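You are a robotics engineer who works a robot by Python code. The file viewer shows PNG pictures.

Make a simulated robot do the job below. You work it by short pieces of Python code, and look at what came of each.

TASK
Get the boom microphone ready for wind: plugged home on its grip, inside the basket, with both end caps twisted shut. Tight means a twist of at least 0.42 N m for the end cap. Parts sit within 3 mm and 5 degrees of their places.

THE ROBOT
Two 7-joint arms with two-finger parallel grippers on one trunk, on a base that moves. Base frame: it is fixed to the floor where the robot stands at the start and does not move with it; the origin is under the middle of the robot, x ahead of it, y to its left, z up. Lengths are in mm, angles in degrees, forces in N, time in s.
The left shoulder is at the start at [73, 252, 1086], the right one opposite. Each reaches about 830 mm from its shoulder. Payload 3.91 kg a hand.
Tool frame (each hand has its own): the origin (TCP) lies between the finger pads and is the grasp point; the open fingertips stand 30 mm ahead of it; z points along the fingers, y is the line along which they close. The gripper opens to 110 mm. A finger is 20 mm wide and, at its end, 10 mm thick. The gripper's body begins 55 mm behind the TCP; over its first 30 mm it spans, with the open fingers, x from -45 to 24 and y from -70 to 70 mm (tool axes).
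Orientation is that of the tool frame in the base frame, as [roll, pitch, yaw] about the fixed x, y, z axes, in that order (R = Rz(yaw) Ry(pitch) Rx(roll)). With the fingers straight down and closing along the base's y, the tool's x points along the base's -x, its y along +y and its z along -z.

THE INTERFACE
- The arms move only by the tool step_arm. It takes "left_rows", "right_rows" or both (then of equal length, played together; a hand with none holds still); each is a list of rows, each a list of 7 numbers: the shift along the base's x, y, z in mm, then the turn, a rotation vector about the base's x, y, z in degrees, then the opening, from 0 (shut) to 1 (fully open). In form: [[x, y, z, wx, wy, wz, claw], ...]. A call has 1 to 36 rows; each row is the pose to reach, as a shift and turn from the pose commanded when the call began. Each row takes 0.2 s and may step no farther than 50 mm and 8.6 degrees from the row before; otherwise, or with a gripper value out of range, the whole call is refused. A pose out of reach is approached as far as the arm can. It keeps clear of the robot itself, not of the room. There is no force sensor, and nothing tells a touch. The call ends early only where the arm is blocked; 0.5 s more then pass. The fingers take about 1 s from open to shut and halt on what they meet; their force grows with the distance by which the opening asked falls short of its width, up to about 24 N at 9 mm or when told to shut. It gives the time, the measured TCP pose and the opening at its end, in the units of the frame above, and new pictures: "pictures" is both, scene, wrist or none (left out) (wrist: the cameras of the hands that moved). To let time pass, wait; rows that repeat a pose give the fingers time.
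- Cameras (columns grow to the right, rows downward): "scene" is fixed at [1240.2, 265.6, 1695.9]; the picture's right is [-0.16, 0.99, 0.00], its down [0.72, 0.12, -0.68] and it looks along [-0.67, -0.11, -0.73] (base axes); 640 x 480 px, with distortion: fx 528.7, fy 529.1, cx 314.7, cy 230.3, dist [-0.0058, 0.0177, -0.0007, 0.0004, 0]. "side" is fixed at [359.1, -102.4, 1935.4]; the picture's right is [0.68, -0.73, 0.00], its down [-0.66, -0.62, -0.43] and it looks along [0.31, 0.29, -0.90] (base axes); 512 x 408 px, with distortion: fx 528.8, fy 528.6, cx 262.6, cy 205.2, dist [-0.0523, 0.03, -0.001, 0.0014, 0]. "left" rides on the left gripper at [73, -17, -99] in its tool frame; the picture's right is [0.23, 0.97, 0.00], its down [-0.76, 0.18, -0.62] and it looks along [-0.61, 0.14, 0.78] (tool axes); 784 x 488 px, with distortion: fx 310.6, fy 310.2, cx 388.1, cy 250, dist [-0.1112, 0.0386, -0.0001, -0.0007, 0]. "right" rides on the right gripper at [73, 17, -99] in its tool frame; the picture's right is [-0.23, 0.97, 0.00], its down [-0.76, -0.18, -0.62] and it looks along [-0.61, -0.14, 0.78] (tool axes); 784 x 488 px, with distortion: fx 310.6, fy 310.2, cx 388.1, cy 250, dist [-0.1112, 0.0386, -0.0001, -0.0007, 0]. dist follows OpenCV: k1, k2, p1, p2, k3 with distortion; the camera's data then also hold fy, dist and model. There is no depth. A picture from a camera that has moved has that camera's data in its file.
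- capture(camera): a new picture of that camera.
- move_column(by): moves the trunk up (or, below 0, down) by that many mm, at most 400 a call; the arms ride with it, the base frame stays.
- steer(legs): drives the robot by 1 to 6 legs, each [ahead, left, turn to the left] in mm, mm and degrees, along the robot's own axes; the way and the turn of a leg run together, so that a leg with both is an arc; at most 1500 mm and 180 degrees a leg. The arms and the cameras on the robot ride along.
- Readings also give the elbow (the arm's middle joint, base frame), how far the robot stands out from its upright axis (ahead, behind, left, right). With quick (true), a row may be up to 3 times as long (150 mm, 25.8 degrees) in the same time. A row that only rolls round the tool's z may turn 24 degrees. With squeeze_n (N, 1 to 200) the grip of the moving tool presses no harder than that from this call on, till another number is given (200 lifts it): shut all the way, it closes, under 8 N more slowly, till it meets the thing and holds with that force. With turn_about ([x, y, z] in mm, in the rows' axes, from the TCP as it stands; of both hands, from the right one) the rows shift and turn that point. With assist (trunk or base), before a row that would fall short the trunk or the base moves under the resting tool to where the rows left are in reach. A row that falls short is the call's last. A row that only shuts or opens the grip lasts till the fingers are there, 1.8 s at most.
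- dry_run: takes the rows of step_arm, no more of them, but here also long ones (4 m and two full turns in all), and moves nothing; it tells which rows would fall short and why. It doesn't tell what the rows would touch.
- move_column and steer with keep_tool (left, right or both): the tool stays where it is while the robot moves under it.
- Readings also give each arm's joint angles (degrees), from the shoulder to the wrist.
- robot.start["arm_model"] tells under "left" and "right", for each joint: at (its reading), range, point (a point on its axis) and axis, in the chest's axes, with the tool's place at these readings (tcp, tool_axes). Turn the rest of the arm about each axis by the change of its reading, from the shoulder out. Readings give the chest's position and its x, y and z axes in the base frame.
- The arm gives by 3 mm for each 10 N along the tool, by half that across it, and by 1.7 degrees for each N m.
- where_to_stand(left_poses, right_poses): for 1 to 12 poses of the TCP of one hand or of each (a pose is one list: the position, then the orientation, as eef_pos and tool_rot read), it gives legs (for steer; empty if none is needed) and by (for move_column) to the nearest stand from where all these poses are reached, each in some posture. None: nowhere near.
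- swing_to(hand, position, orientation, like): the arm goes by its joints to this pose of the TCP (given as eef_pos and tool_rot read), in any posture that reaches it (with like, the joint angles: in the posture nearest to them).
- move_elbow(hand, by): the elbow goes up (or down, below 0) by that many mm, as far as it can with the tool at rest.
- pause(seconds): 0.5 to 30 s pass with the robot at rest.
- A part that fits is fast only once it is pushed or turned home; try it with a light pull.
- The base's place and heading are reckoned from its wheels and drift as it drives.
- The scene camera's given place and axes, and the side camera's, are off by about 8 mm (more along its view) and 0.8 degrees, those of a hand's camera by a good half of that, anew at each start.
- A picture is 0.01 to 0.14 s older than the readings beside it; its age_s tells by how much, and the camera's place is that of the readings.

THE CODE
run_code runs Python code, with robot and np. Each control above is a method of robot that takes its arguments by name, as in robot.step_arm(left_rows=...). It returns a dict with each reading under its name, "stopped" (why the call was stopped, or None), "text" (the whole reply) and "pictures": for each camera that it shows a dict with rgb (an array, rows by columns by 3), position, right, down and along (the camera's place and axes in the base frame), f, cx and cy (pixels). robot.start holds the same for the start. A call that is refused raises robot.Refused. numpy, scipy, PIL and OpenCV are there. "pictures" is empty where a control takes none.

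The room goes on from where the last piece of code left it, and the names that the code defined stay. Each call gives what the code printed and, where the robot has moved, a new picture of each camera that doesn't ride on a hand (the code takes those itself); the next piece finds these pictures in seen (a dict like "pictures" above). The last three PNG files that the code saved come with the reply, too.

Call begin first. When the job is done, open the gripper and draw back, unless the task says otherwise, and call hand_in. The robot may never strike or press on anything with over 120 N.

Request:
begin()

```text
The code runs in /workdir/runs/start0.
clock: 0.0
left_eef_pos: [458.6, 365.2, 1292.3]
left_tool_rot: [180.0, 0.0, -179.9]
left_gripper_width: 110.0
left_joint angles: [7.8, 142.0, 48.6, 68.2, 132.5, -115.1, 20.8]
left_elbow: [196.9, 440.6, 1329.3]
right_eef_pos: [364.9, -7.6, 1232.1]
right_tool_rot: [-180.0, 0.1, 180.0]
right_gripper_width: 109.9
right_joint angles: [153.8, 9.4, -68.4, 86.3, 124.3, -115.2, 91.2]
right_elbow: [348.0, -278.1, 1273.7]
trunk travel left (down, up): [-350.0, 164.0]
robot x, y, heading: [0.7, -2.3, 0.2]
stands out: [508.0, 306.0, 517.0, 349.0]
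chest position: [56.1, -0.2, 1095.8]
chest axes: [[0.8595, 0.0, -0.5112], [0.0, 1.0, 0.0], [0.5112, 0.0, 0.8595]]
at 0 s; pictures: scene, side
```

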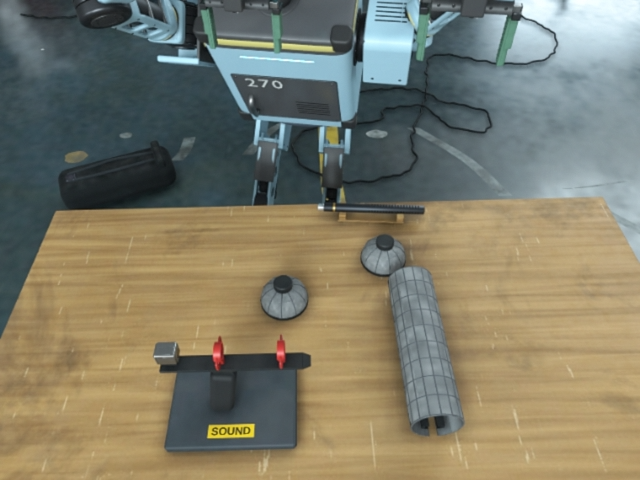

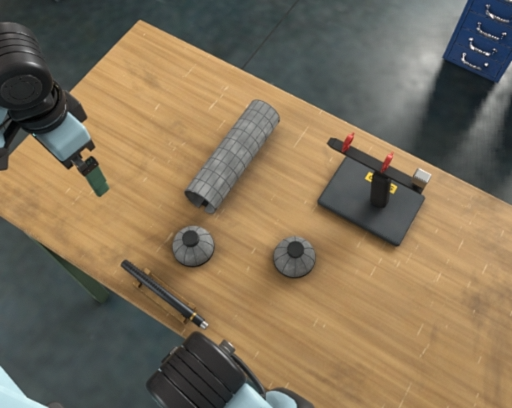

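```python
from PIL import Image
import cv2, json
print(robot.start.keys())
print(robot.start['arm_model'])
P={}
for c in ['scene','side','left','right']:
    r=robot.capture(camera=c)
    P[c]=r['pictures'][c]
    print(c,{k:v for k,v in P[c].items() if k!='rgb'})
def save(rgb,name,box=None,s=1):
    im=Image.fromarray(np.asarray(rgb).astype(np.uint8))
    if box: im=im.crop(box)
    if s!=1: im=im.resize((int(im.width*s),int(im.height*s)),Image.BICUBIC)
    im.save(name)
save(P['scene']['rgb'],'a.png',(130,180,490,470),3.5)
save(P['left']['rgb'],'l.png')
save(P['right']['rgb'],'r.png')
```

```text
dict_keys(['stopped', 'text', 'clock', 'left_eef_pos', 'left_tool_rot', 'left_gripper_width', 'left_joint angles', 'left_elbow', 'right_eef_pos', 'right_tool_rot', 'right_gripper_width', 'right_joint angles', 'right_elbow', 'trunk travel left (down, up)', 'robot x, y, heading', 'stands out', 'chest position', 'chest axes', 'pictures', 'arm_model'])
{'left': {'at': [7.81, 141.99, 48.62, 68.22, 132.49, -115.13, 20.77], 'range': [[-66.0, 170.0], [-23.0, 147.0], [-147.0, 147.0], [2.0, 144.0], [-164.0, 164.0], [-115.0, 115.0], [-172.0, 172.0]], 'point': [[20.0, 182.0, 0.0], [20.0, 252.0, 0.0], [9.3, 313.5, 77.9], [2.1, 439.2, 276.2], [42.7, 431.5, 370.3], [149.2, 364.5, 537.1], [177.4, 364.5, 489.8]], 'axis': [[0.0, -1.0, 0.0], [0.9907, 0.0, 0.136], [0.1071, -0.6158, -0.7806], [0.7987, 0.5208, -0.3013], [-0.5101, 0.3204, -0.7982], [-0.3041, -0.9353, -0.1811], [-0.5118, 0.0001, 0.8591]], 'slides': [False, False, False, False, False, False, False], 'tcp': [246.5, 364.5, 373.8], 'tool_axes': [[-0.8591, -0.0008, -0.5118], [-0.0006, 1.0, -0.0005], [0.5118, -0.0001, -0.8591]]}, 'right': {'at': [153.76, 9.42, -68.38, 86.34, 124.32, -115.16, 91.22], 'range': [[-66.0, 170.0], [-23.0, 147.0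], [-147.0, 147.0], [2.0, 144.0], [-164.0, 164.0], [-115.0, 115.0], [-172.0, 172.0]], 'point': [[20.0, -182.0, 0.0], [20.0, -252.0, 0.0], [63.6, -268.3, 88.3], [157.3, -278.9, 303.5], [147.8, -196.6, 364.3], [98.7, -7.6, 438.5], [126.9, -7.6, 391.3]], 'axis': [[0.0, -1.0, 0.0], [0.8969, 0.0, -0.4422], [0.4362, -0.1636, 0.8848], [-0.8605, -0.3635, 0.357], [-0.2349, 0.9048, 0.3552], [0.8586, 0.0218, 0.5122], [0.5123, 0.0002, -0.8588]], 'slides': [False, False, False, False, False, False, False], 'tcp': [196.0, -7.6, 275.3], 'tool_axes': [[-0.8588, -0.0005, -0.5123], [-0.0006, 1.0, -0.0001], [0.5123, 0.0002, -0.8588]]}}
scene {'position': array([1240.2,  265.6, 1695.9]), 'right': array([-0.1613,  0.9869,  0.    ]), 'down': array([ 0.7247,  0.1185, -0.6788]), 'along': array([-0.6699, -0.1095, -0.7343]), 'f': 528.7, 'cx': 314.7, 'cy': 230.3, 'fy': 529.1, 'dist': array([-0.0058,  0.0177, -0.0007,  0.0004,  0.    ]), 'model': 'radial', 'age_s': 0.023}
side {'position': array([ 359.1, -102.4, 1935.4]), 'right': array([ 0.6819, -0.7314,  0.    ]), 'down': array([-0.6602, -0.6156, -0.4304]), 'along': array([ 0.3148,  0.2935, -0.9027]), 'f': 528.8, 'cx': 262.6, 'cy': 205.2, 'fy': 528.6, 'dist': array([-0.0523,  0.03  , -0.001 ,  0.0014,  0.    ]), 'model': 'radial', 'age_s': 0.041}
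left {'position': array([ 387.4,  348.7, 1389.7]), 'right': array([-0.2272,  0.9739,  0.001 ]), 'down': array([0.7608, 0.1768, 0.6244]), 'along': array([ 0.6079,  0.1425, -0.7811]), 'f': 310.6, 'cx': 388.1, 'cy': 250.0, 'fy': 310.2, 'dist': array([-1.112e-01,  3.860e-02, -1.000e-04, -7.000e-04,  0.000e+00]), 'model': 'radial', 'age_s': 0.04}
right {'position': array([ 291.1,    9.5, 1331.4]), 'right': array([0.2263, 0.9741, 0.0015]), 'down': array([ 0.7607, -0.1777,  0.6243]), 'along': array([ 0.6084, -0.1401, -0.7812]), 'f': 310.6, 'cx': 388.1, 'cy': 250.0, 'fy': 310.2, 'dist': array([-1.112e-01,  3.860e-02, -1.000e-04, -7.000e-04,  0.000e+00]), 'model': 'radial', 'age_s': 0.019}
at 0 s; pictures: a.png, l.png, r.png
```

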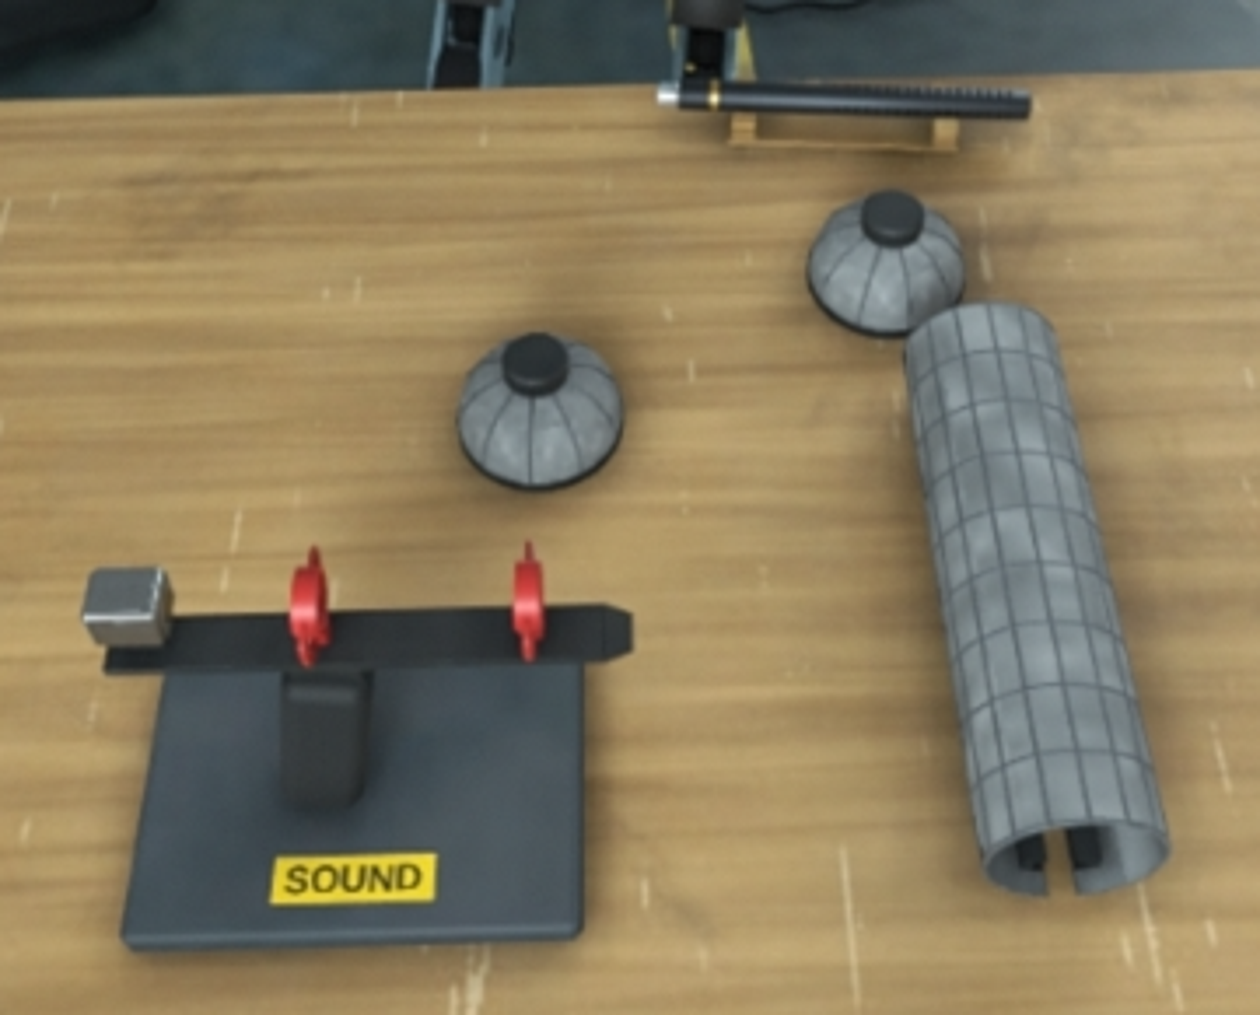

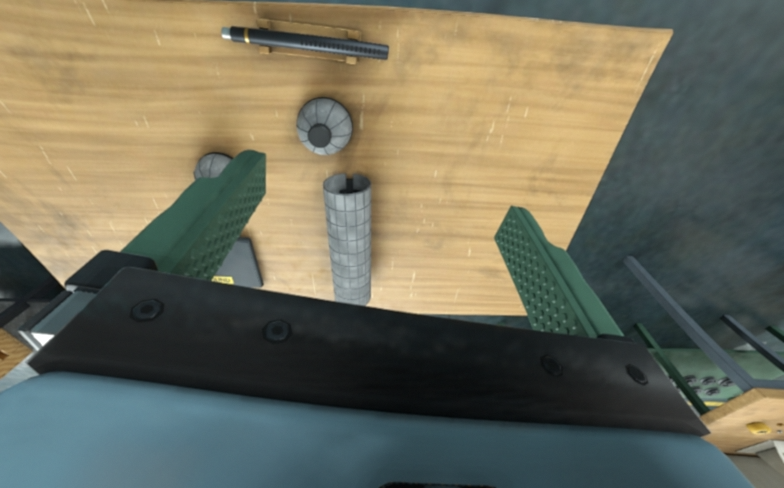

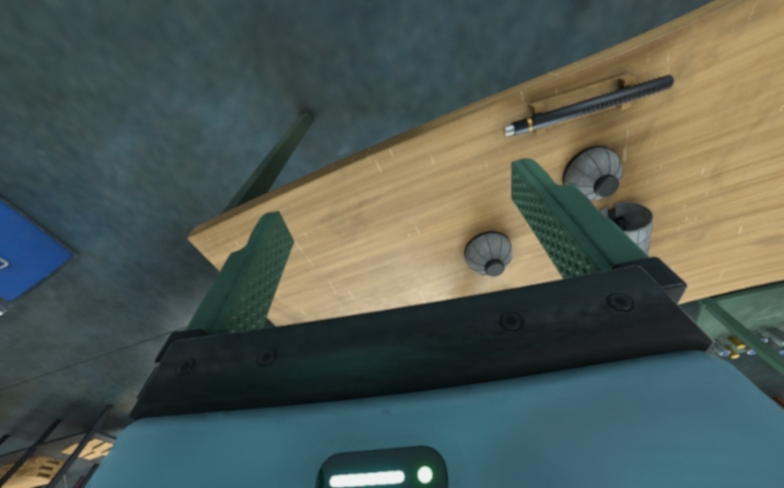

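```python
from scipy.spatial.transform import Rotation as Rot
from scipy.optimize import least_squares
np.set_printoptions(precision=2,suppress=True,linewidth=150)
def KD(c):
    return np.array([[c['f'],0,c['cx']],[0,c['fy'],c['cy']],[0,0,1.]]),np.array(c['dist'],float)
def Rc(c):
    M=np.array([c['right'],c['down'],c['along']],float)
    u,s,vt=np.linalg.svd(M); return u@vt
def ray(c,uv):
    K,D=KD(c)
    p=cv2.undistortPointsIter(np.array([[uv]],float),K,D,None,None,(cv2.TERM_CRITERIA_COUNT|cv2.TERM_CRITERIA_EPS,100,1e-9))[0,0]
    d=Rc(c).T@np.array([p[0],p[1],1.]); return np.array(c['position'],float),d/np.linalg.norm(d)
def proj(c,X):
    X=np.atleast_2d(np.array(X,float)); K,D=KD(c)
    Y=(X-c['position'])@Rc(c).T
    x=Y[:,0]/Y[:,2]; y=Y[:,1]/Y[:,2]; r2=x*x+y*y
    k=1+D[0]*r2+D[1]*r2*r2
    xd=x*k+2*D[2]*x*y+D[3]*(r2+2*x*x); yd=y*k+D[2]*(r2+2*y*y)+2*D[3]*x*y
    return np.stack([K[0,0]*xd+K[0,2],K[1,1]*yd+K[1,2]],1)
def tri(obs,verbose=True):
    A=np.zeros((3,3));b=np.zeros(3)
    for c,uv in obs:
        o,d=ray(c,uv); M=np.eye(3)-np.outer(d,d); A+=M;b+=M@o
    X=np.linalg.solve(A,b)
    if verbose: print(X,[np.round(proj(c,X)[0]-uv,1) for c,uv in obs])
    return X
def onz(c,uv,z):
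    o,d=ray(c,uv); return o+d*(z-o[2])/d[2]
def onplane(c,uv,p,n):
    o,d=ray(c,uv); n=np.array(n,float); return o+d*((np.array(p)-o)@n)/(d@n)
S,Sd,L,R_=P['scene'],P['side'],P['left'],P['right']
def a(u,v): return (130+u/3.5-.36,180+v/3.5-.36)
print('mic plug');tri([(S,a(658,94)),(Sd,(207,326)),(L,(222,33)),(R_,(505,131))])
print('mic tip');tri([(S,a(1031,106)),(Sd,(123,263)),(L,(389,52)),(R_,(673,81))])
print('cap A knob');tri([(S,a(892,210)),(Sd,(191,238)),(L,(319,135)),(R_,(607,186))])
print('cap B knob');tri([(S,a(535,356)),(Sd,(295,249)),(R_,(494,268))])
print('table corner');tri([(S,(603,197)),(L,(672,30))])
print('table corner');tri([(S,(55,211)),(R_,(188,236))])
print('table corner');tri([(Sd,(140,20)),(L,(527,316))])
print('socket');tri([(S,a(125,592)),(Sd,(423,176))])
print('ring1');tri([(S,a(308,585)),(Sd,(388,160))])
print('ring2');tri([(S,a(528,580)),(Sd,(349,140))])
print('rail tip');tri([(S,a(633,630)),(Sd,(328,141))])
print('plate');tri([(S,a(582,930)),(Sd,(347,158))])
save(Sd['rgb'],'a.png',(100,80,450,350),3.6)
```

```text
mic plug
[452.71 137.66 906.55] [array([-2.6,  0.2]), array([-1.6, -1.5]), array([0.6, 0.7]), array([ 0.3, -1.3])]
mic tip
[428.4  359.38 905.37] [array([-3.4,  1.1]), array([-0.9, -3. ]), array([-0.5,  0.1]), array([ 3.2, -4.6])]
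cap A knob
[553.62 282.97 935.73] [array([-3.3,  1.3]), array([-1.5, -1.2]), array([-0.7,  0.1]), array([ 2.7, -1.3])]
cap B knob
[680.23 110.74 934.89] [array([-2.5,  0.3]), array([-1.1, -0.5]), array([ 1.1, -0.5])]
table corner
[303.25 750.74 883.04] [array([-3.8,  1.7]), array([7.4, 0.3])]
table corner
[ 526.42 -428.73  876.26] [array([-0.8, -0.5]), array([ 1. , -0.5])]
table corner
[888.18 822.73 910.6 ] [array([1.2, 1.4]), array([1.7, 1. ])]
socket
[ 911.9     4.44 1063.66] [array([-2.4,  0.3]), array([-1.7, -0.3])]
ring1
[ 896.3    73.59 1061.84] [array([-1.7,  0.3]), array([-1.2, -0.3])]
ring2
[ 880.51  157.05 1061.75] [array([-1.9,  0.4]), array([-1.3, -0.5])]
rail tip
[ 873.37  197.73 1022.24] [array([-1.3,  0.3]), array([-0.9, -0.3])]
plate
[945.13 183.87 883.47] [array([-2.9,  0.7]), array([-1.9, -0.7])]
at 0 s; pictures: a.png
```

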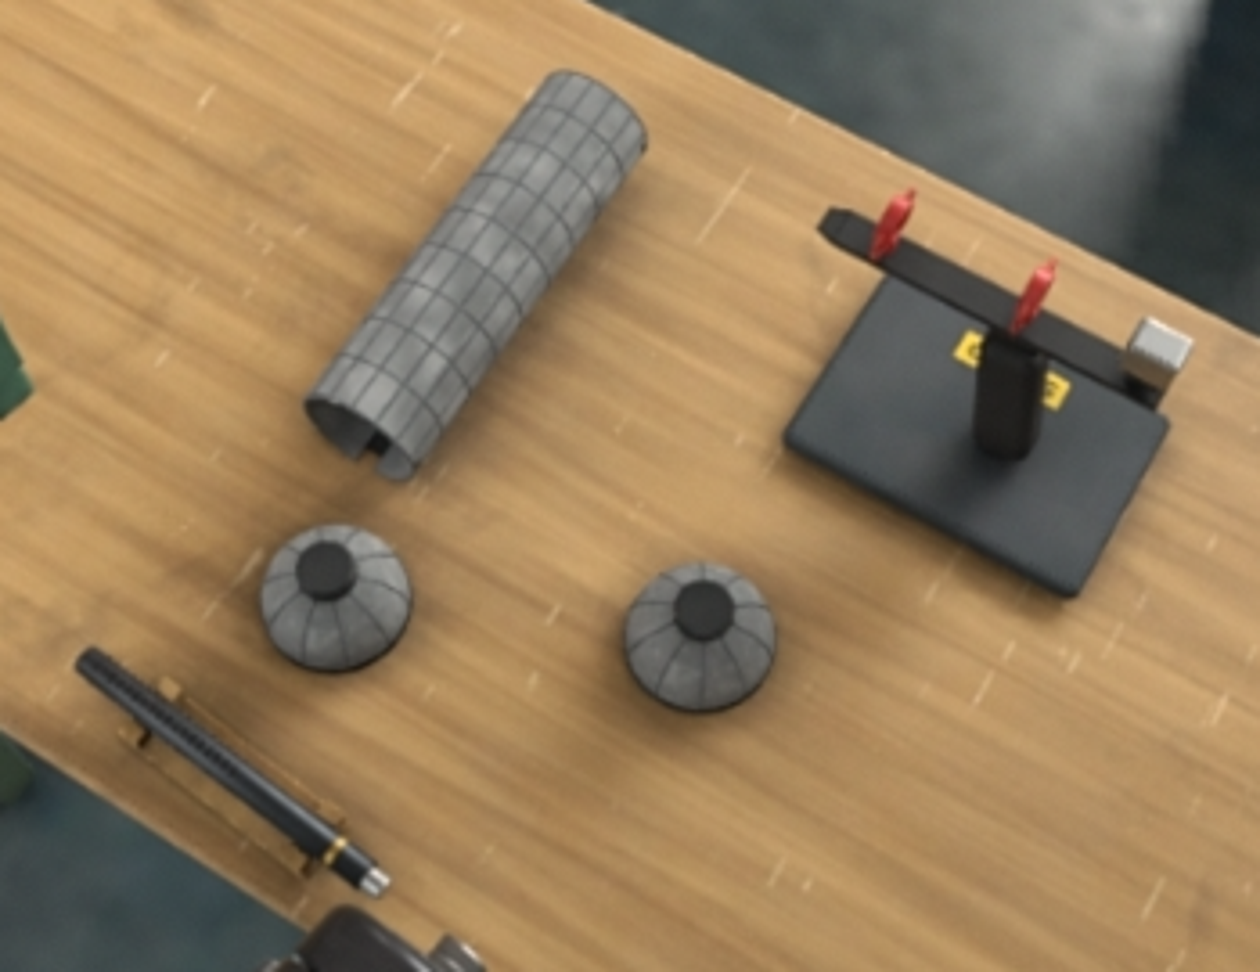

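```python
def RM(rpy): return Rot.from_euler('xyz',rpy,degrees=True).as_matrix()
def RPY(R): return Rot.from_matrix(R).as_euler('xyz',degrees=True)
def rv(v): return Rot.from_rotvec(np.array(v,float),degrees=True).as_matrix()
def Rzx(z,x):
    z=np.array(z,float);z/=np.linalg.norm(z);x=np.array(x,float);x-=z*(x@z);x/=np.linalg.norm(x)
    return np.stack([x,np.cross(z,x),z],1)
def pose(p,R): return [float(v) for v in list(p)+list(RPY(R))]
for uv in [(300,125),(255,120),(350,125),(280,50)]:
    print(uv,[onz(S,uv,z) for z in (800,850,900,1000,1100)])
u=np.array([-0.197,0.98,0]);v=np.array([0.98,0.197,0]);ez=np.array([0,0,1.])
Rd=Rzx(-ez,-v); Rd2=Rzx(-ez,u);Rd3=Rzx(-ez,-u)
lp=[pose([880,150,1055],Rd2),pose([830,420,1055],Rd2),pose([840,350,1055],Rzx(-u,ez)),pose([770,370,920],Rd),pose([553,283,925],Rd)]
rp=[pose([925,-60,1055],Rzx(u,ez)),pose([680,111,925],Rd)]
r=robot.where_to_stand(left_poses=lp,right_poses=rp);print(r['text'])
lp=[pose([880,150,1055],Rd3),pose([830,420,1055],Rd3),pose([840,350,1055],Rzx(-u,ez)),pose([770,370,920],Rd),pose([553,283,925],Rd)]
r=robot.where_to_stand(left_poses=lp,right_poses=rp);print(r['text'])
save(S['rgb'],'a.png',(130,0,490,240),3.5)
```

```text
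(300, 125) [array([ 29.79,  25.61, 800.  ]), array([ 97.34,  39.  , 850.  ]), array([164.89,  52.4 , 900.  ]), array([ 300.  ,   79.19, 1000.  ]), array([ 435.11,  105.97, 1100.  ])]
(255, 120) [array([  27.07, -105.65,  800.  ]), array([ 94.77, -84.93, 850.  ]), array([162.48, -64.21, 900.  ]), array([ 297.88,  -22.77, 1000.  ]), array([ 433.29,   18.67, 1100.  ])]
(350, 125) [array([  7.01, 165.14, 800.  ]), array([ 75.84, 170.74, 850.  ]), array([144.66, 176.35, 900.  ]), array([ 282.31,  187.56, 1000.  ]), array([ 419.96,  198.78, 1100.  ])]
(280, 50) [array([-373.68, -116.72,  800.  ]), array([-283.61,  -95.39,  850.  ]), array([-193.54,  -74.05,  900.  ]), array([ -13.4 ,  -31.37, 1000.  ]), array([ 166.74,   11.3 , 1100.  ])]
code3:13: UserWarning: Gimbal lock detected. Setting third angle to zero since it is not possible to uniquely determine all angles.
  lp=[pose([880,150,1055],Rd2),pose([830,420,1055],Rd2),pose([840,350,1055],Rzx(-u,ez)),pose([770,370,920],Rd),pose([553,283,925],Rd)]
code3:14: UserWarning: Gimbal lock detected. Setting third angle to zero since it is not possible to uniquely determine all angles.
  rp=[pose([925,-60,1055],Rzx(u,ez)),pose([680,111,925],Rd)]
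legs: [[300.0, -75.0, 0.0], [0.0, 0.0, 15.0]]
by: 0.0
code3:16: UserWarning: Gimbal lock detected. Setting third angle to zero since it is not possible to uniquely determine all angles.
  lp=[pose([880,150,1055],Rd3),pose([830,420,1055],Rd3),pose([840,350,1055],Rzx(-u,ez)),pose([770,370,920],Rd),pose([553,283,925],Rd)]
legs: [[300.0, -75.0, 0.0], [0.0, 0.0, 15.0]]
by: 0.0
at 0 s; pictures: scene, side, a.png
```

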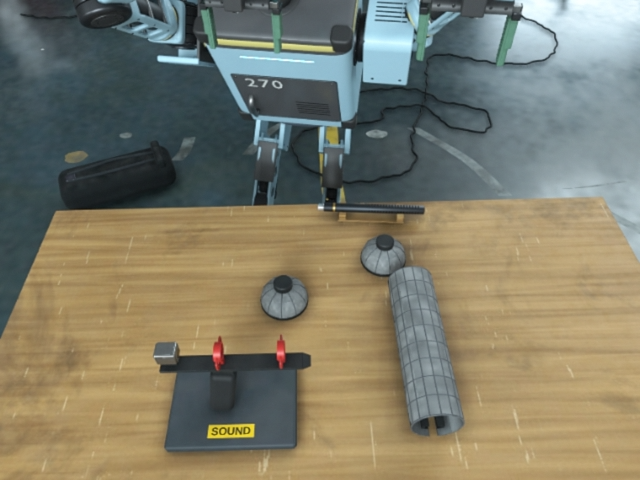

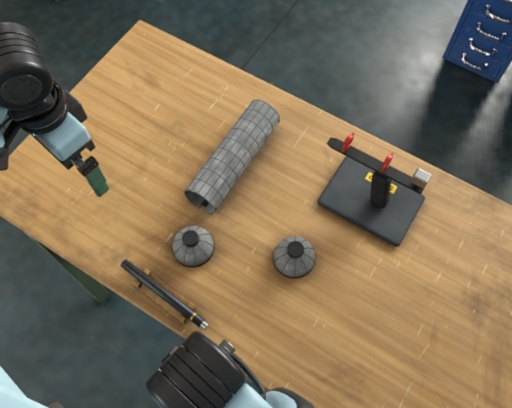

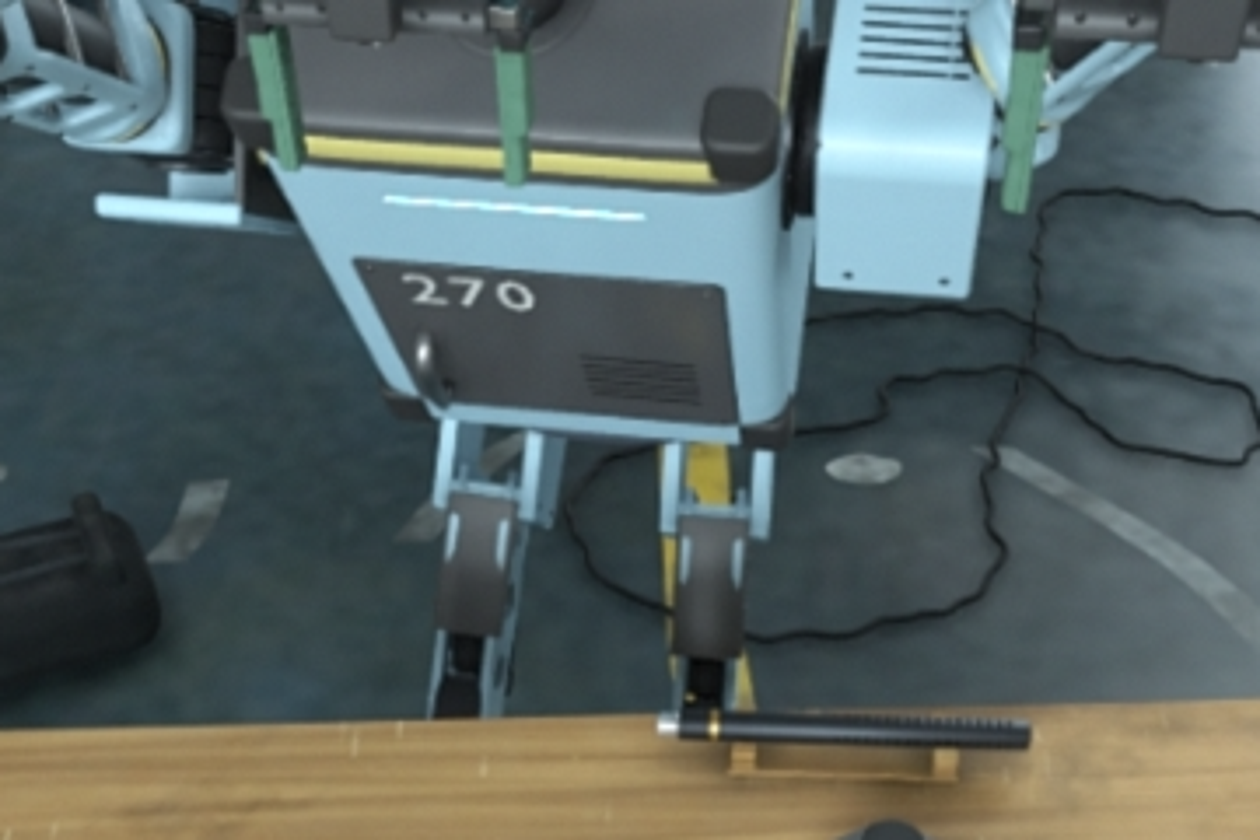

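```python
import warnings; warnings.filterwarnings('ignore')
last=dict(robot.start)
cmd={}; op={'left':1.0,'right':1.0}
def meas(h): return np.array(last[h+'_eef_pos'],float),RM(last[h+'_tool_rot'])
def sync(h=None):
    for k in ([h] if h else ['left','right']): cmd[k]=meas(k)
sync()
def upd(r):
    for k,val in r.items():
        if k!='pictures': last[k]=val
def mkrows(h,wps,step=40,astep=7.5,n=None):
    p0,R0=cmd[h]; pp,Rp=p0,R0; o=op[h]; rows=[]
    for wp in wps:
        p,R=np.array(wp[0],float),wp[1]; o2=wp[2] if len(wp)>2 and wp[2] is not None else o
        w=Rot.from_matrix(R@Rp.T).as_rotvec(degrees=True)
        k=n or max(1,int(np.ceil(max(np.linalg.norm(p-pp)/step,np.linalg.norm(w)/astep))))
        for i in range(1,k+1):
            t=i/k
            rows.append([float(x) for x in list(pp+(p-pp)*t-p0)+list(Rot.from_matrix(rv(w*t)@Rp@R0.T).as_rotvec(degrees=True))+[o+(o2-o)*t]])
        pp,Rp,o=p,R,o2
    return rows
def status(h):
    p,R=meas(h); pc,Rc_=cmd[h]
    print(h,'pos',p,'err',p-pc,'roterr',Rot.from_matrix(R@Rc_.T).as_rotvec(degrees=True),'w',last[h+'_gripper_width'],'j',last[h+'_joint angles'])
def path(h,wps,step=40,astep=7.5,n=None,quiet=False,**kw):
    rows=mkrows(h,wps,step,astep,n)
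    assert len(rows)<=36,len(rows)
    r=robot.step_arm(**{h+'_rows':rows},**kw); upd(r)
    op[h]=rows[-1][6]
    cmd[h]=(np.array(wps[-1][0],float),wps[-1][1])
    if not quiet or r['stopped']: status(h)
    if r['stopped']:
        print('STOPPED',r['stopped']); sync(h)
    return r
def go(h,p=None,R=None,o=None,**kw):
    return path(h,[(cmd[h][0] if p is None else p,cmd[h][1] if R is None else R,o)],**kw)
def dry(h,wps):
    r=robot.dry_run(**{h+'_rows':mkrows(h,wps)}); print(r['text']); return r
V={}
def snap(cam,name=None):
    r=robot.capture(camera=cam); upd(r); c=dict(r['pictures'][cam])
    if cam in('left','right'): c['tool']=meas(cam)
    c['cam']=cam
    if name: V[name]=c
    return c
for k in P: 
    P[k]=dict(P[k]);P[k]['cam']=k
    if k in('left','right'): P[k]['tool']=meas(k)
    V['s_'+k]=P[k]
Rdn=Rzx(-ez,[-1,0,0])
dry('left',[([440,250,1050],Rd)])
Rlook=Rzx([0.5,0.25,-0.8],[-1,0,0])
dry('right',[([720,40,1170],Rlook)])
```

```text
every row is in reach
right hand would fall short: row 10 (row 10: the arm would meet the robot's body; short by 24.0 mm and 2.0 degrees; the last pose is in reach with the trunk moved by 50.0 mm; with assist the robot looks for a place from which the rows are in reach)
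at 0 s; pictures: scene, side
```

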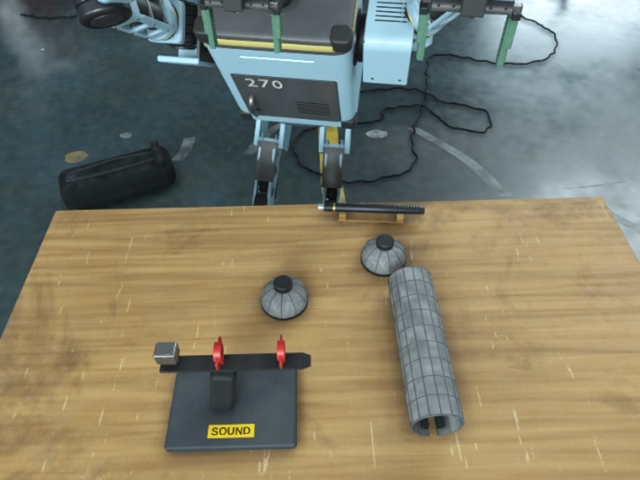

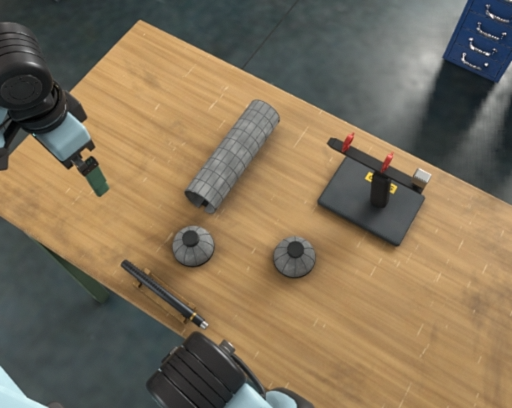

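```python
r=robot.steer(legs=[[150,-50,0],[0,0,11]]);upd(r);sync();print(r['text'])
```

```text
clock: 2.5
left_eef_pos: [529.0, 394.8, 1291.6]
left_tool_rot: [-179.9, 0.0, -168.8]
left_gripper_width: 110.0
left_joint angles: [7.8, 142.0, 48.6, 68.2, 132.5, -115.1, 20.8]
left_elbow: [257.1, 420.7, 1331.7]
right_eef_pos: [507.7, 11.5, 1233.2]
right_tool_rot: [180.0, 0.1, -168.9]
right_gripper_width: 109.9
right_joint angles: [153.8, 9.4, -68.4, 86.3, 124.3, -115.2, 91.2]
right_elbow: [541.4, -257.6, 1278.5]
trunk travel left (down, up): [-350.0, 164.0]
robot x, y, heading: [147.7, -51.1, 11.1]
stands out: [508.0, 306.0, 517.0, 349.0]
chest position: [203.0, -40.0, 1095.5]
chest axes: [[0.8438, 0.1642, -0.511], [-0.191, 0.9816, -0.0001], [0.5016, 0.0977, 0.8596]]
at 3 s; pictures: scene, side
```

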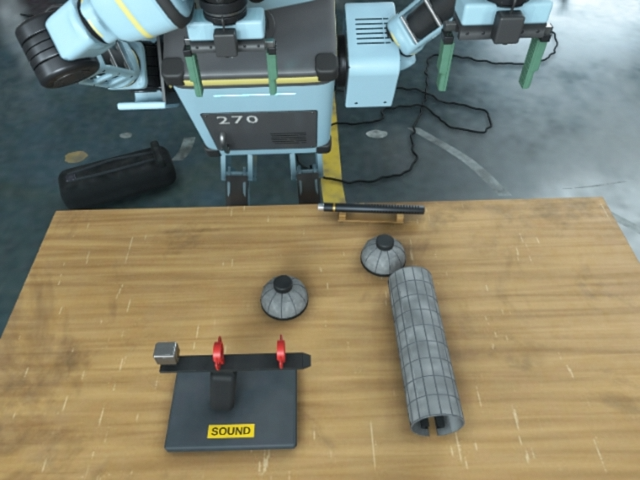

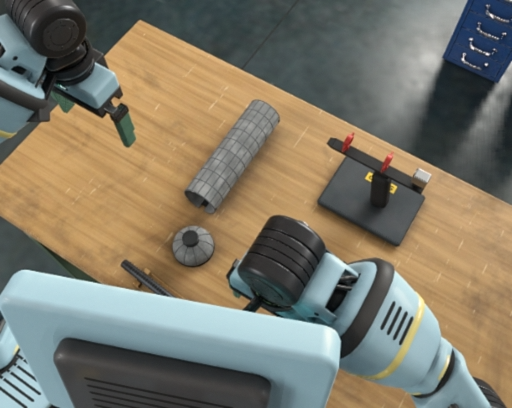

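```python
RL=Rzx(-u*0.6+v*0.35-ez*0.7,u*0.7-v*0.3-ez*0.6)
pL=np.array([810,320,1120])
r1=dry('left',[([700,350,1250],RL),(pL,RL)])
RR=Rzx(u*0.15+v*0.6-ez*0.75,-v-ez*0.5)
pR=np.array([780,20,1140])
r2=dry('right',[(pR,RR)])
```

```text
left hand would fall short: row 16 (row 16: joint 2 at its end (1 is at the shoulder); short by 14.0 mm and 0.0 degrees; another posture of the arm reaches the last pose; with assist the robot looks for a place from which the rows are in reach)
every row is in reach
at 3 s; pictures: scene, side
```

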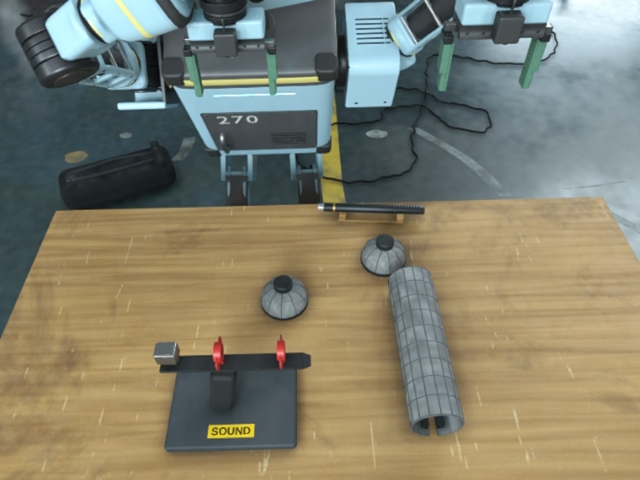

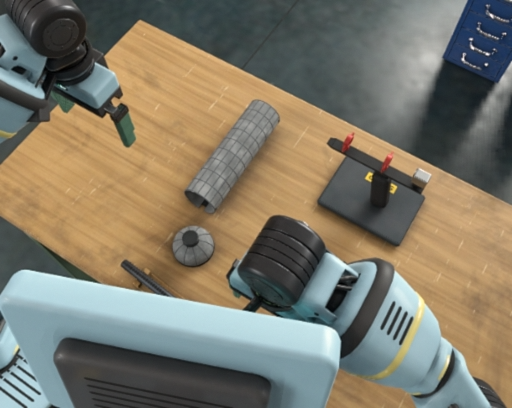

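```python
AM=robot.start['arm_model']
def chest(): return np.array(last['chest position'],float),np.array(last['chest axes'],float).T
def fk(h,q,ch=None,full=False):
    m=AM[h]; R=np.eye(3);t=np.zeros(3); pts=[]
    for i in range(7):
        ax=np.array(m['axis'][i]);ax=ax/np.linalg.norm(ax);pt=np.array(m['point'][i])
        pts.append(R@pt+t)
        Ri=rv(ax*(q[i]-m['at'][i])); ti=pt-Ri@pt
        t=R@ti+t; R=R@Ri
    cp,cR=ch or chest()
    p=cp+cR@(R@np.array(m['tcp'])+t); Rt=cR@R@np.array(m['tool_axes']).T
    if full: return p,Rt,[cp+cR@x for x in pts]
    return p,Rt
for h in('left','right'):
    p,R=fk(h,last[h+'_joint angles']);print(p-meas(h)[0],Rot.from_matrix(R@meas(h)[1].T).as_rotvec(degrees=True))
def ik(h,p,R,q0,ch=None,wm=0.02):
    rg=np.array(AM[h]['range']);mid=rg.mean(1);hw=(rg[:,1]-rg[:,0])/2
    def f(q):
        pp,RR=fk(h,q,ch)
        return np.r_[pp-p,Rot.from_matrix(RR@R.T).as_rotvec(degrees=True)*4,wm*30*((q-mid)/hw)**3]
    s=least_squares(f,np.clip(q0,rg[:,0]+.1,rg[:,1]-.1),bounds=(rg[:,0],rg[:,1]),max_nfev=60)
    return s.x,np.linalg.norm(s.fun[:6]),np.min(np.minimum(s.x-rg[:,0],rg[:,1]-s.x))
def iks(h,p,R,ch=None,N=14):
    rg=np.array(AM[h]['range']);out=[];rs=np.random.RandomState(0)
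    for i in range(N):
        q,e,m=ik(h,np.array(p,float),R,rg[:,0]+(rg[:,1]-rg[:,0])*(0.15+0.7*rs.rand(7)),ch)
        if e<1.5 and all(np.abs(q-o[0]).max()>12 for o in out): out.append((q,e,m))
    for q,e,m in sorted(out,key=lambda o:-o[2]): print(np.round(q),'margin %.0f'%m,'elbow',np.round(fk(h,q,ch,True)[2][3]))
    return out
import time;t=time.time()
iks('left',pL,RL);print(time.time()-t)
print('mic');iks('left',[440,250,910],Rzx(-ez,u));
print('mic rev');iks('left',[440,250,910],Rzx(-ez,-u));
```

```text
[ 0.04  0.03 -0.84] [ 0.09 -0.05 -0.09]
[ 0.3   0.11 -1.04] [-0.03 -0.04 -0.07]
[132.  31. -75.  46. -67.  77. 133.] margin 38 elbow [ 431.  411. 1149.]
[129.  31. -69.  46. 108. -79. -47.] margin 36 elbow [ 435.  410. 1140.]
[127.  30. -63.  46. -78.  82. 134.] margin 33 elbow [ 438.  407. 1132.]
[124.  28. -54.  46.  95. -85. -46.] margin 30 elbow [ 444.  402. 1121.]
[ 115.   14.  -10.   46.   55. -102.  -50.] margin 13 elbow [ 476.  349. 1081.]
[135. -13.  85.  46. 132. 104.  93.] margin 10 elbow [ 495.  228. 1170.]
7.55724310874939
mic
[-20. 124.  49. 141.  99. -70. -14.] margin 3 elbow [ 291.  501. 1201.]
[110.  62. -75. 141.  91. -97. -11.] margin 3 elbow [ 296.  520. 1059.]
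[123.  63. -89. 141.  93. -91. -11.] margin 3 elbow [ 294.  522. 1093.]
[ -7. 133.  34. 141. -77.  58. 164.] margin 3 elbow [ 292.  469. 1259.]
mic rev
[ -9. 132.  36. 141. 103. -59. 164.] margin 3 elbow [ 292.  474. 1252.]
[108.  62. -72. 141.  91. -99. 169.] margin 3 elbow [ 296.  519. 1053.]
[ -6. 135.  32. 141. -76.  55. -17.] margin 3 elbow [ 293.  463. 1268.]
[-19. 125.  49. 141. -81.  69. -14.] margin 3 elbow [ 291.  499. 1204.]
[124.  63. -90. 141. -87.  91. -11.] margin 3 elbow [ 294.  522. 1094.]
at 3 s; pictures: none, as the robot has not moved
```

```python
def swing(h,p,R,like=None):
    kw=dict(hand=h,position=[float(x) for x in p],orientation=[float(x) for x in RPY(R)])
    if like is not None: kw['like']=[float(x) for x in like]
    r=robot.swing_to(**kw);upd(r)
    if r['stopped']: print('STOPPED',r['stopped']); sync(h)
    else: cmd[h]=(np.array(p,float),R)
    status(h); return r
p1=np.array([680,380,1230.])
q,e,m=ik('left',p1,RL,[129,31,-69,46,108,-79,-47]);print(q,e,m)
swing('left',p1,RL,q)
dry('left',[(pL,RL)])
```

```text
[135.66  47.13 -59.42  65.29 109.24 -94.75 -35.41] 0.0013900170158362478 20.248481858911376
left pos [ 679.7  380.6 1229.7] err [-0.3  0.6 -0.3] roterr [-0.04  0.06  0.13] w 110.0 j [-7.8, 134.9, 50.8, 65.5, 152.8, -73.9, -53.0]
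every row is in reach
at 5 s; pictures: scene, side
```

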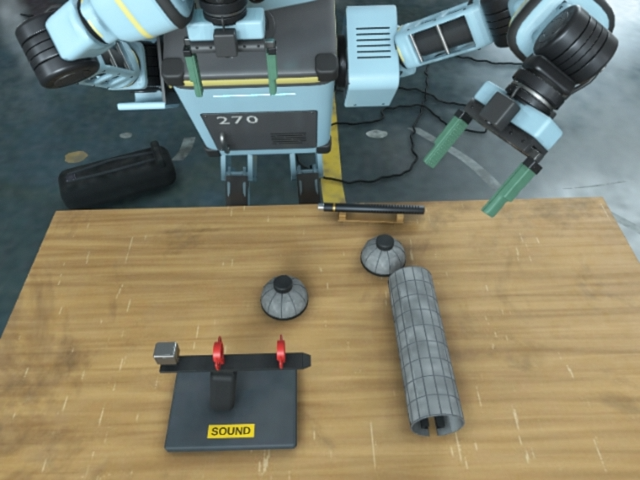

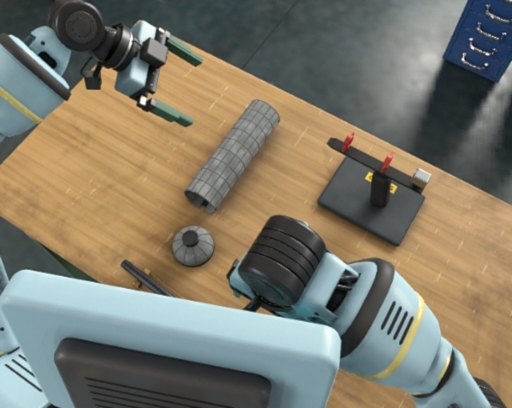

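```python
snap('left','l1')
go('left',pL,RL)
go('right',pR,RR)
c=snap('left','l2');save(c['rgb'],'l.png',None,1.6)
c=snap('right','r2');save(c['rgb'],'r.png',None,1.6)
```

```text
left pos [ 802.7  323.  1129.9] err [-7.3  3.   9.9] roterr [ 0.04 -0.06  0.27] w 110.0 j [-41.2, 146.9, 88.2, 48.6, 126.4, -72.7, -49.1]
right pos [ 781.1   20.5 1139.1] err [ 1.1  0.5 -0.9] roterr [-0.2   0.   -0.04] w 109.9 j [139.4, 20.4, -82.1, 84.0, 75.7, -80.9, 63.6]
at 8 s; pictures: scene, side, l.png, r.png
```

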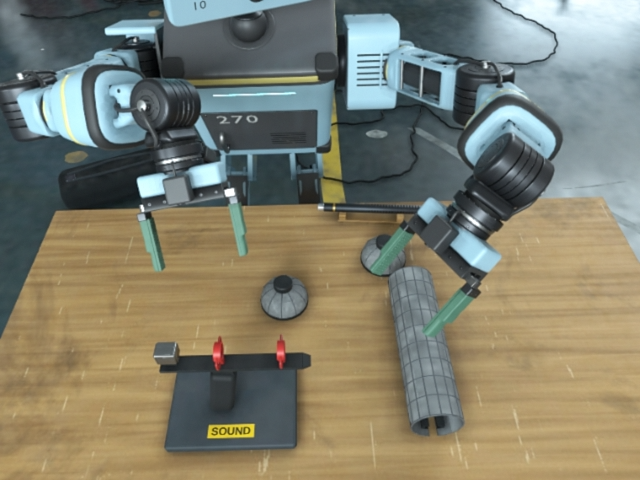

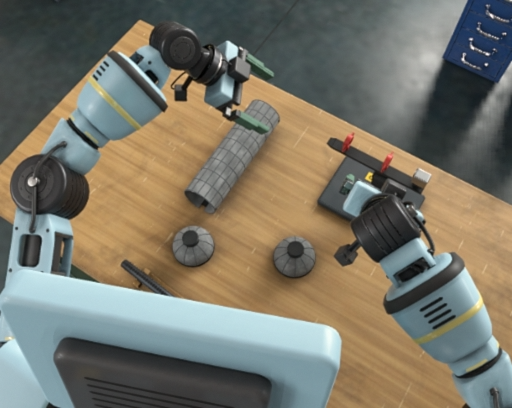

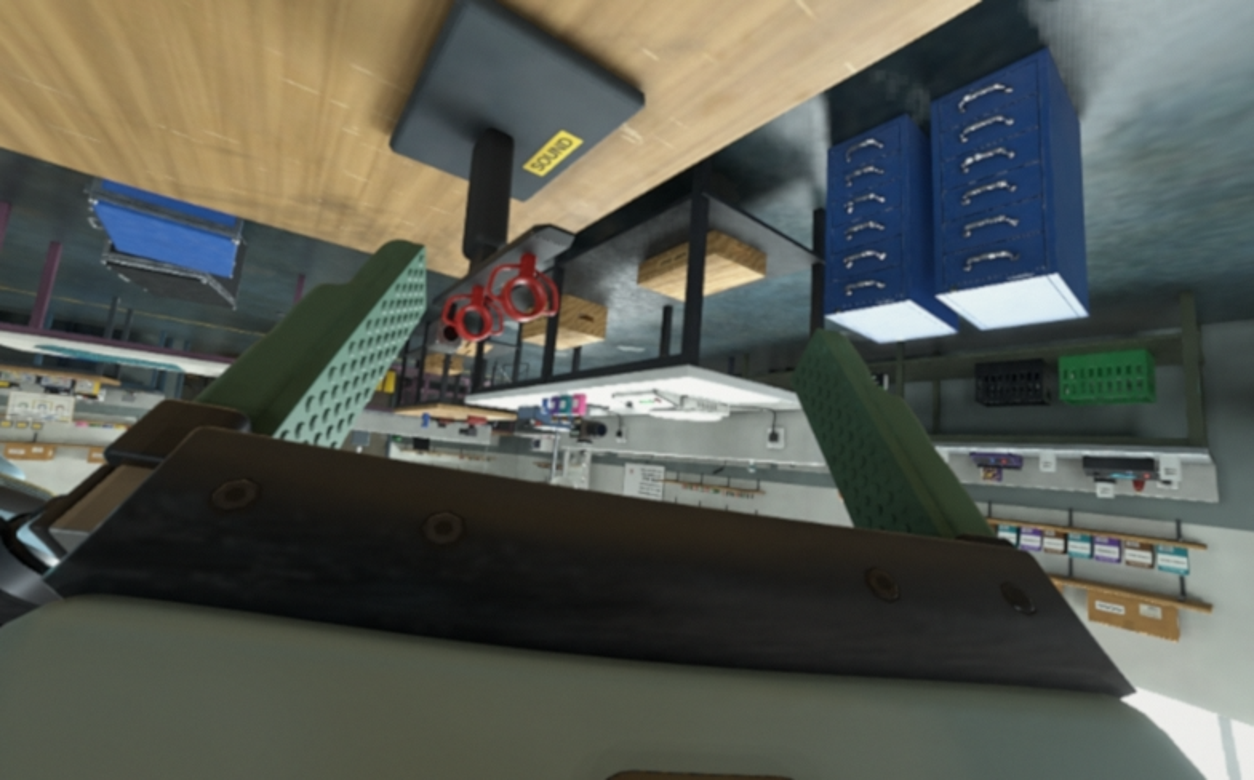

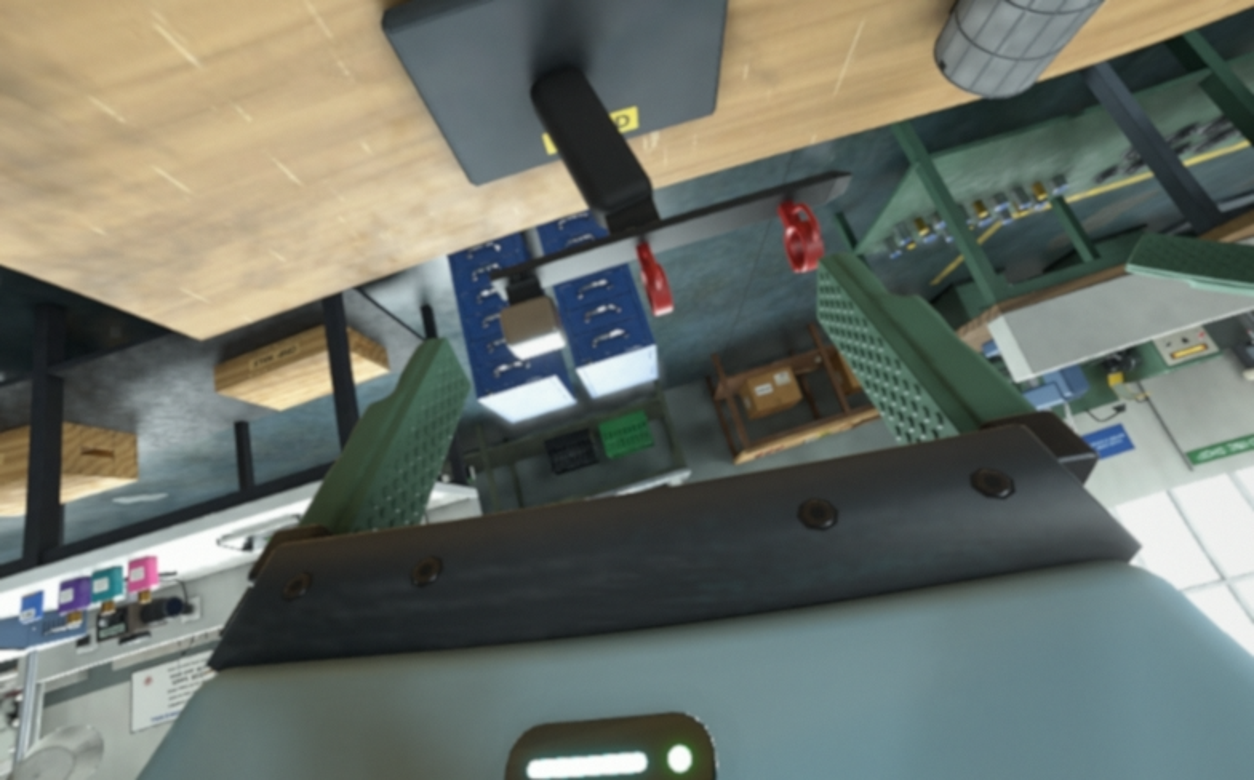

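```python
sync('left')
def crop(c,name,box,s,grid=10,marks=None,gamma=1.0):
    x0,y0,x1,y1=box
    M=np.array([[s,0,-x0*s],[0,s,-y0*s]],float)
    src=np.asarray(c['rgb']).astype(np.uint8)
    if gamma!=1: src=(255*(src/255.)**gamma).astype(np.uint8)
    im=cv2.warpAffine(src,M,(int((x1-x0)*s),int((y1-y0)*s)),flags=cv2.INTER_CUBIC)
    if grid:
        for x in range(int(np.ceil(x0/grid))*grid,int(x1),grid):
            X=int(round((x-x0)*s));cv2.line(im,(X,0),(X,8),(255,255,0),1);cv2.putText(im,str(x),(X-12,20),0,0.4,(255,255,0),1)
        for y in range(int(np.ceil(y0/grid))*grid,int(y1),grid):
            Y=int(round((y-y0)*s));cv2.line(im,(0,Y),(8,Y),(255,255,0),1);cv2.putText(im,str(y),(10,Y+4),0,0.4,(255,255,0),1)
    if marks is not None:
        for mk in marks:
            col=(0,255,0)
            if isinstance(mk,tuple): mk,col=mk
            pts=(proj(c,mk)-[x0,y0])*s
            if len(pts)==1: cv2.drawMarker(im,tuple(int(round(z)) for z in pts[0]),col,cv2.MARKER_CROSS,10,1)
            else: cv2.polylines(im,[np.round(pts*16).astype(np.int32)],False,col,1,cv2.LINE_AA,4)
    if name: Image.fromarray(im).save(name)
    return im
crop(V['l2'],'l.png',(255,120,375,230),9)
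crop(V['r2'],'r.png',(290,90,550,240),5,20);
```

```text
at 8 s; pictures: l.png, r.png
```

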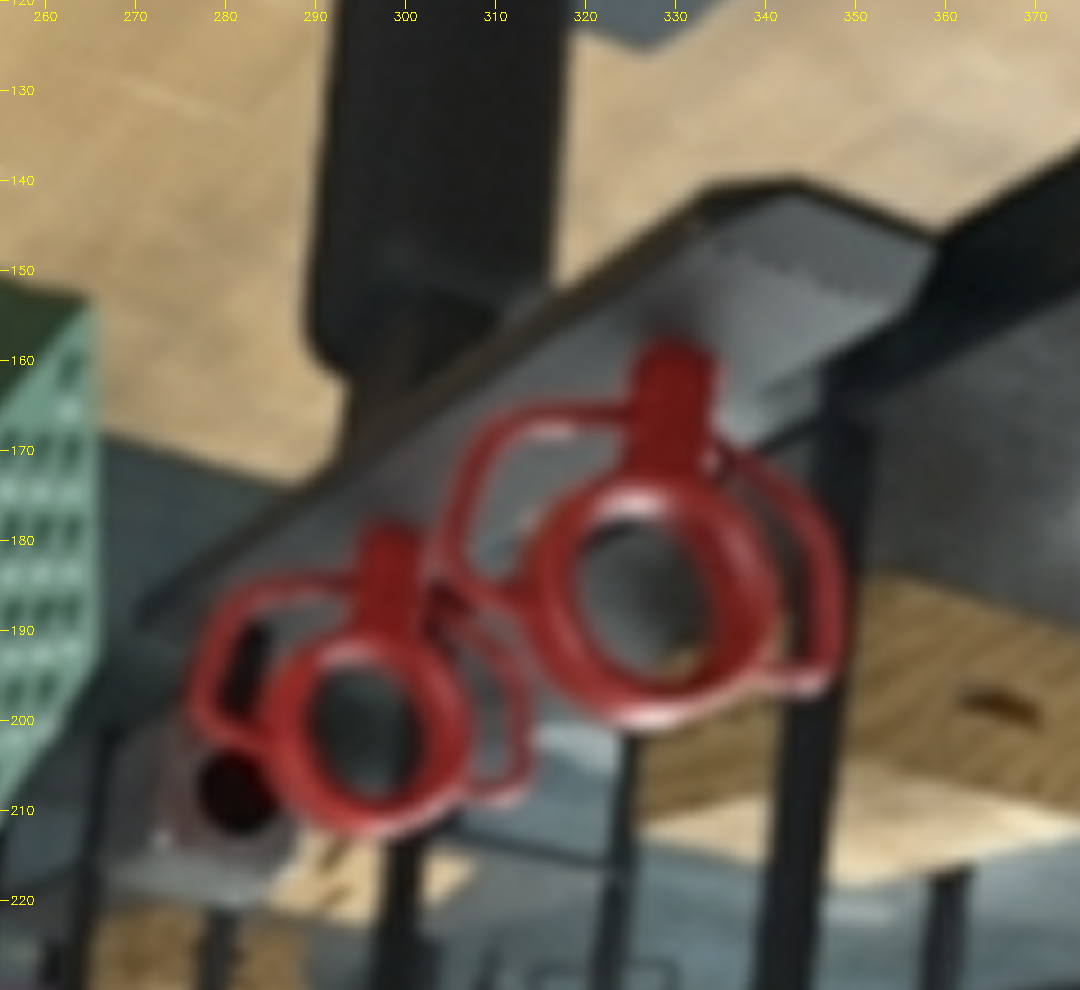

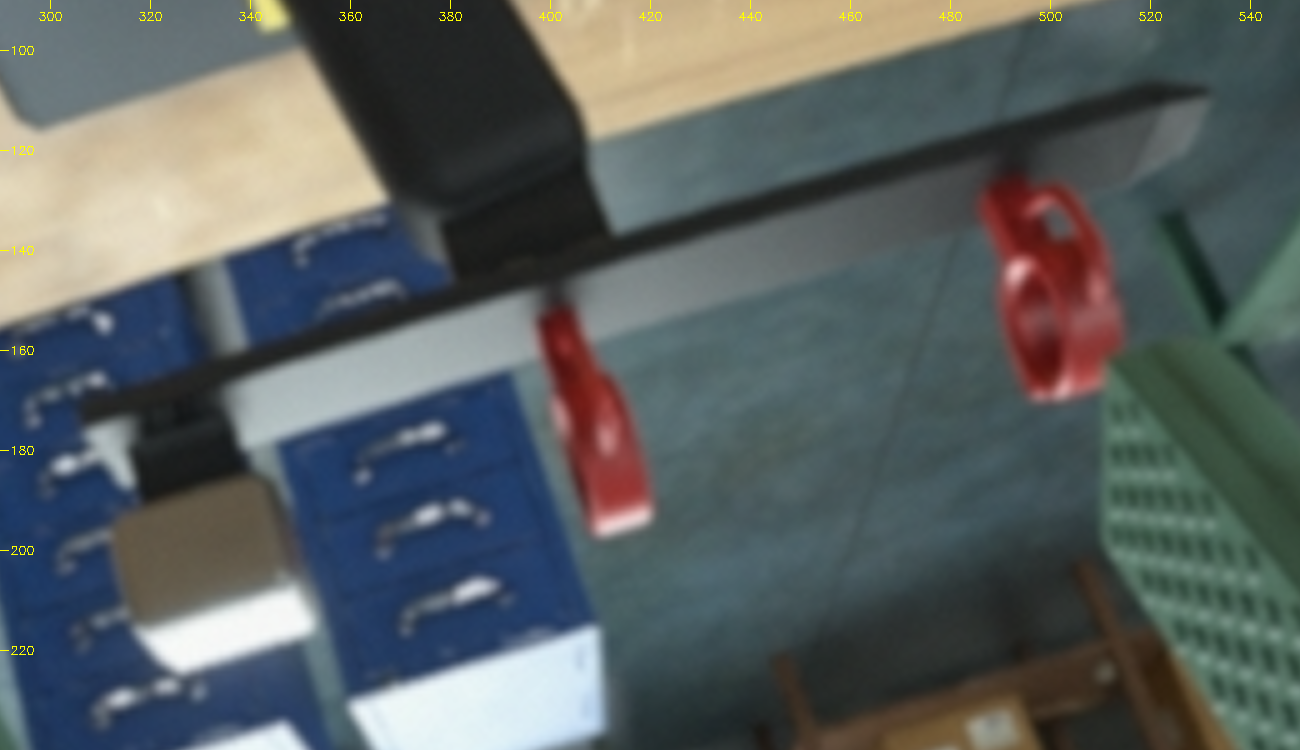

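```python
Rm=Rzx(v*0.5-ez*0.85,-v)
for pp in ([480,520,1130],[450,600,1130],[520,450,1130]):
    print(pp);iks('left',pp,Rm,N=10)
```

```text
[480, 520, 1130]
[ 56. 109.  -1. 110. 105. -77.  19.] margin 34 elbow [  93.  517. 1196.]
[ 113.   87.  -43.  110.  -89.   99. -157.] margin 15 elbow [ 146.  543. 1104.]
[  56.  107.    0.  110.  -76.   79. -160.] margin 12 elbow [  97.  521. 1187.]
[ 147.  -15.   78.  110.  -90. -101.  -94.] margin 8 elbow [ 468.  209. 1239.]
[148. -15.  80. 110.  89. 100.  86.] margin 8 elbow [ 466.  207. 1245.]
[ 43. 146. -22. 110. -33.  43. 172.] margin 0 elbow [ 103.  395. 1358.]
[450, 600, 1130]
[ 67. 109. -16.  99. 108. -78.   4.] margin 37 elbow [  74.  515. 1187.]
[152.  -1.  82.  99.  88.  98.  83.] margin 17 elbow [ 445.  287. 1263.]
[151.  -1.  81.  99. -91. -99. -97.] margin 16 elbow [ 448.  289. 1257.]
[  44.   85.   30.   99.   87. -103.    7.] margin 12 elbow [ 135.  543. 1082.]
[ 49. 135. -26.  99. -41.  53. 166.] margin 6 elbow [  81.  441. 1312.]
[520, 450, 1130]
[ 31. 111.  24. 115. 104. -76.  33.] margin 29 elbow [ 138.  516. 1219.]
[  30.  110.   25.  115.  -77.   76. -146.] margin 26 elbow [ 140.  518. 1215.]
[ 130.   78.  -60.  115.  -90.  100. -144.] margin 15 elbow [ 199.  542. 1117.]
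[ 129.   78.  -59.  115.   89. -100.   36.] margin 15 elbow [ 200.  542. 1116.]
at 8 s; pictures: none, as the robot has not moved
```

```python
go('left',[680,400,1230])
swing('left',[480,520,1130],Rm,[56,109,-1,110,105,-77,19])
q,e,m=ik('left',np.array([600,520,1150.]),Rm,[125,60,-60,90,90,-85,19]);print(q,e,m)
swing('left',[600,520,1150],Rm,q);
```

```text
left pos [ 679.8  399.5 1226.1] err [-0.2 -0.5 -3.9] roterr [ 0.04 -0.06  0.07] w 110.0 j [-29.2, 129.5, 90.8, 62.4, 126.7, -85.9, -43.6]
left pos [ 479.4  521.3 1129.8] err [-0.6  1.3 -0.2] roterr [ 0.18 -0.01 -0.16] w 110.0 j [56.0, 107.5, -0.2, 110.2, 104.4, -78.9, 19.6]
[134.3   67.66 -66.89  89.47  83.36 -97.34  20.37] 0.0013892159867676629 17.656457483909776
left pos [ 600.5  520.4 1149.8] err [ 0.5  0.4 -0.2] roterr [-0.31 -0.21  0.03] w 110.0 j [132.5, 67.1, -63.6, 89.0, 82.6, -98.7, 20.2]
at 17 s; pictures: scene, side
```

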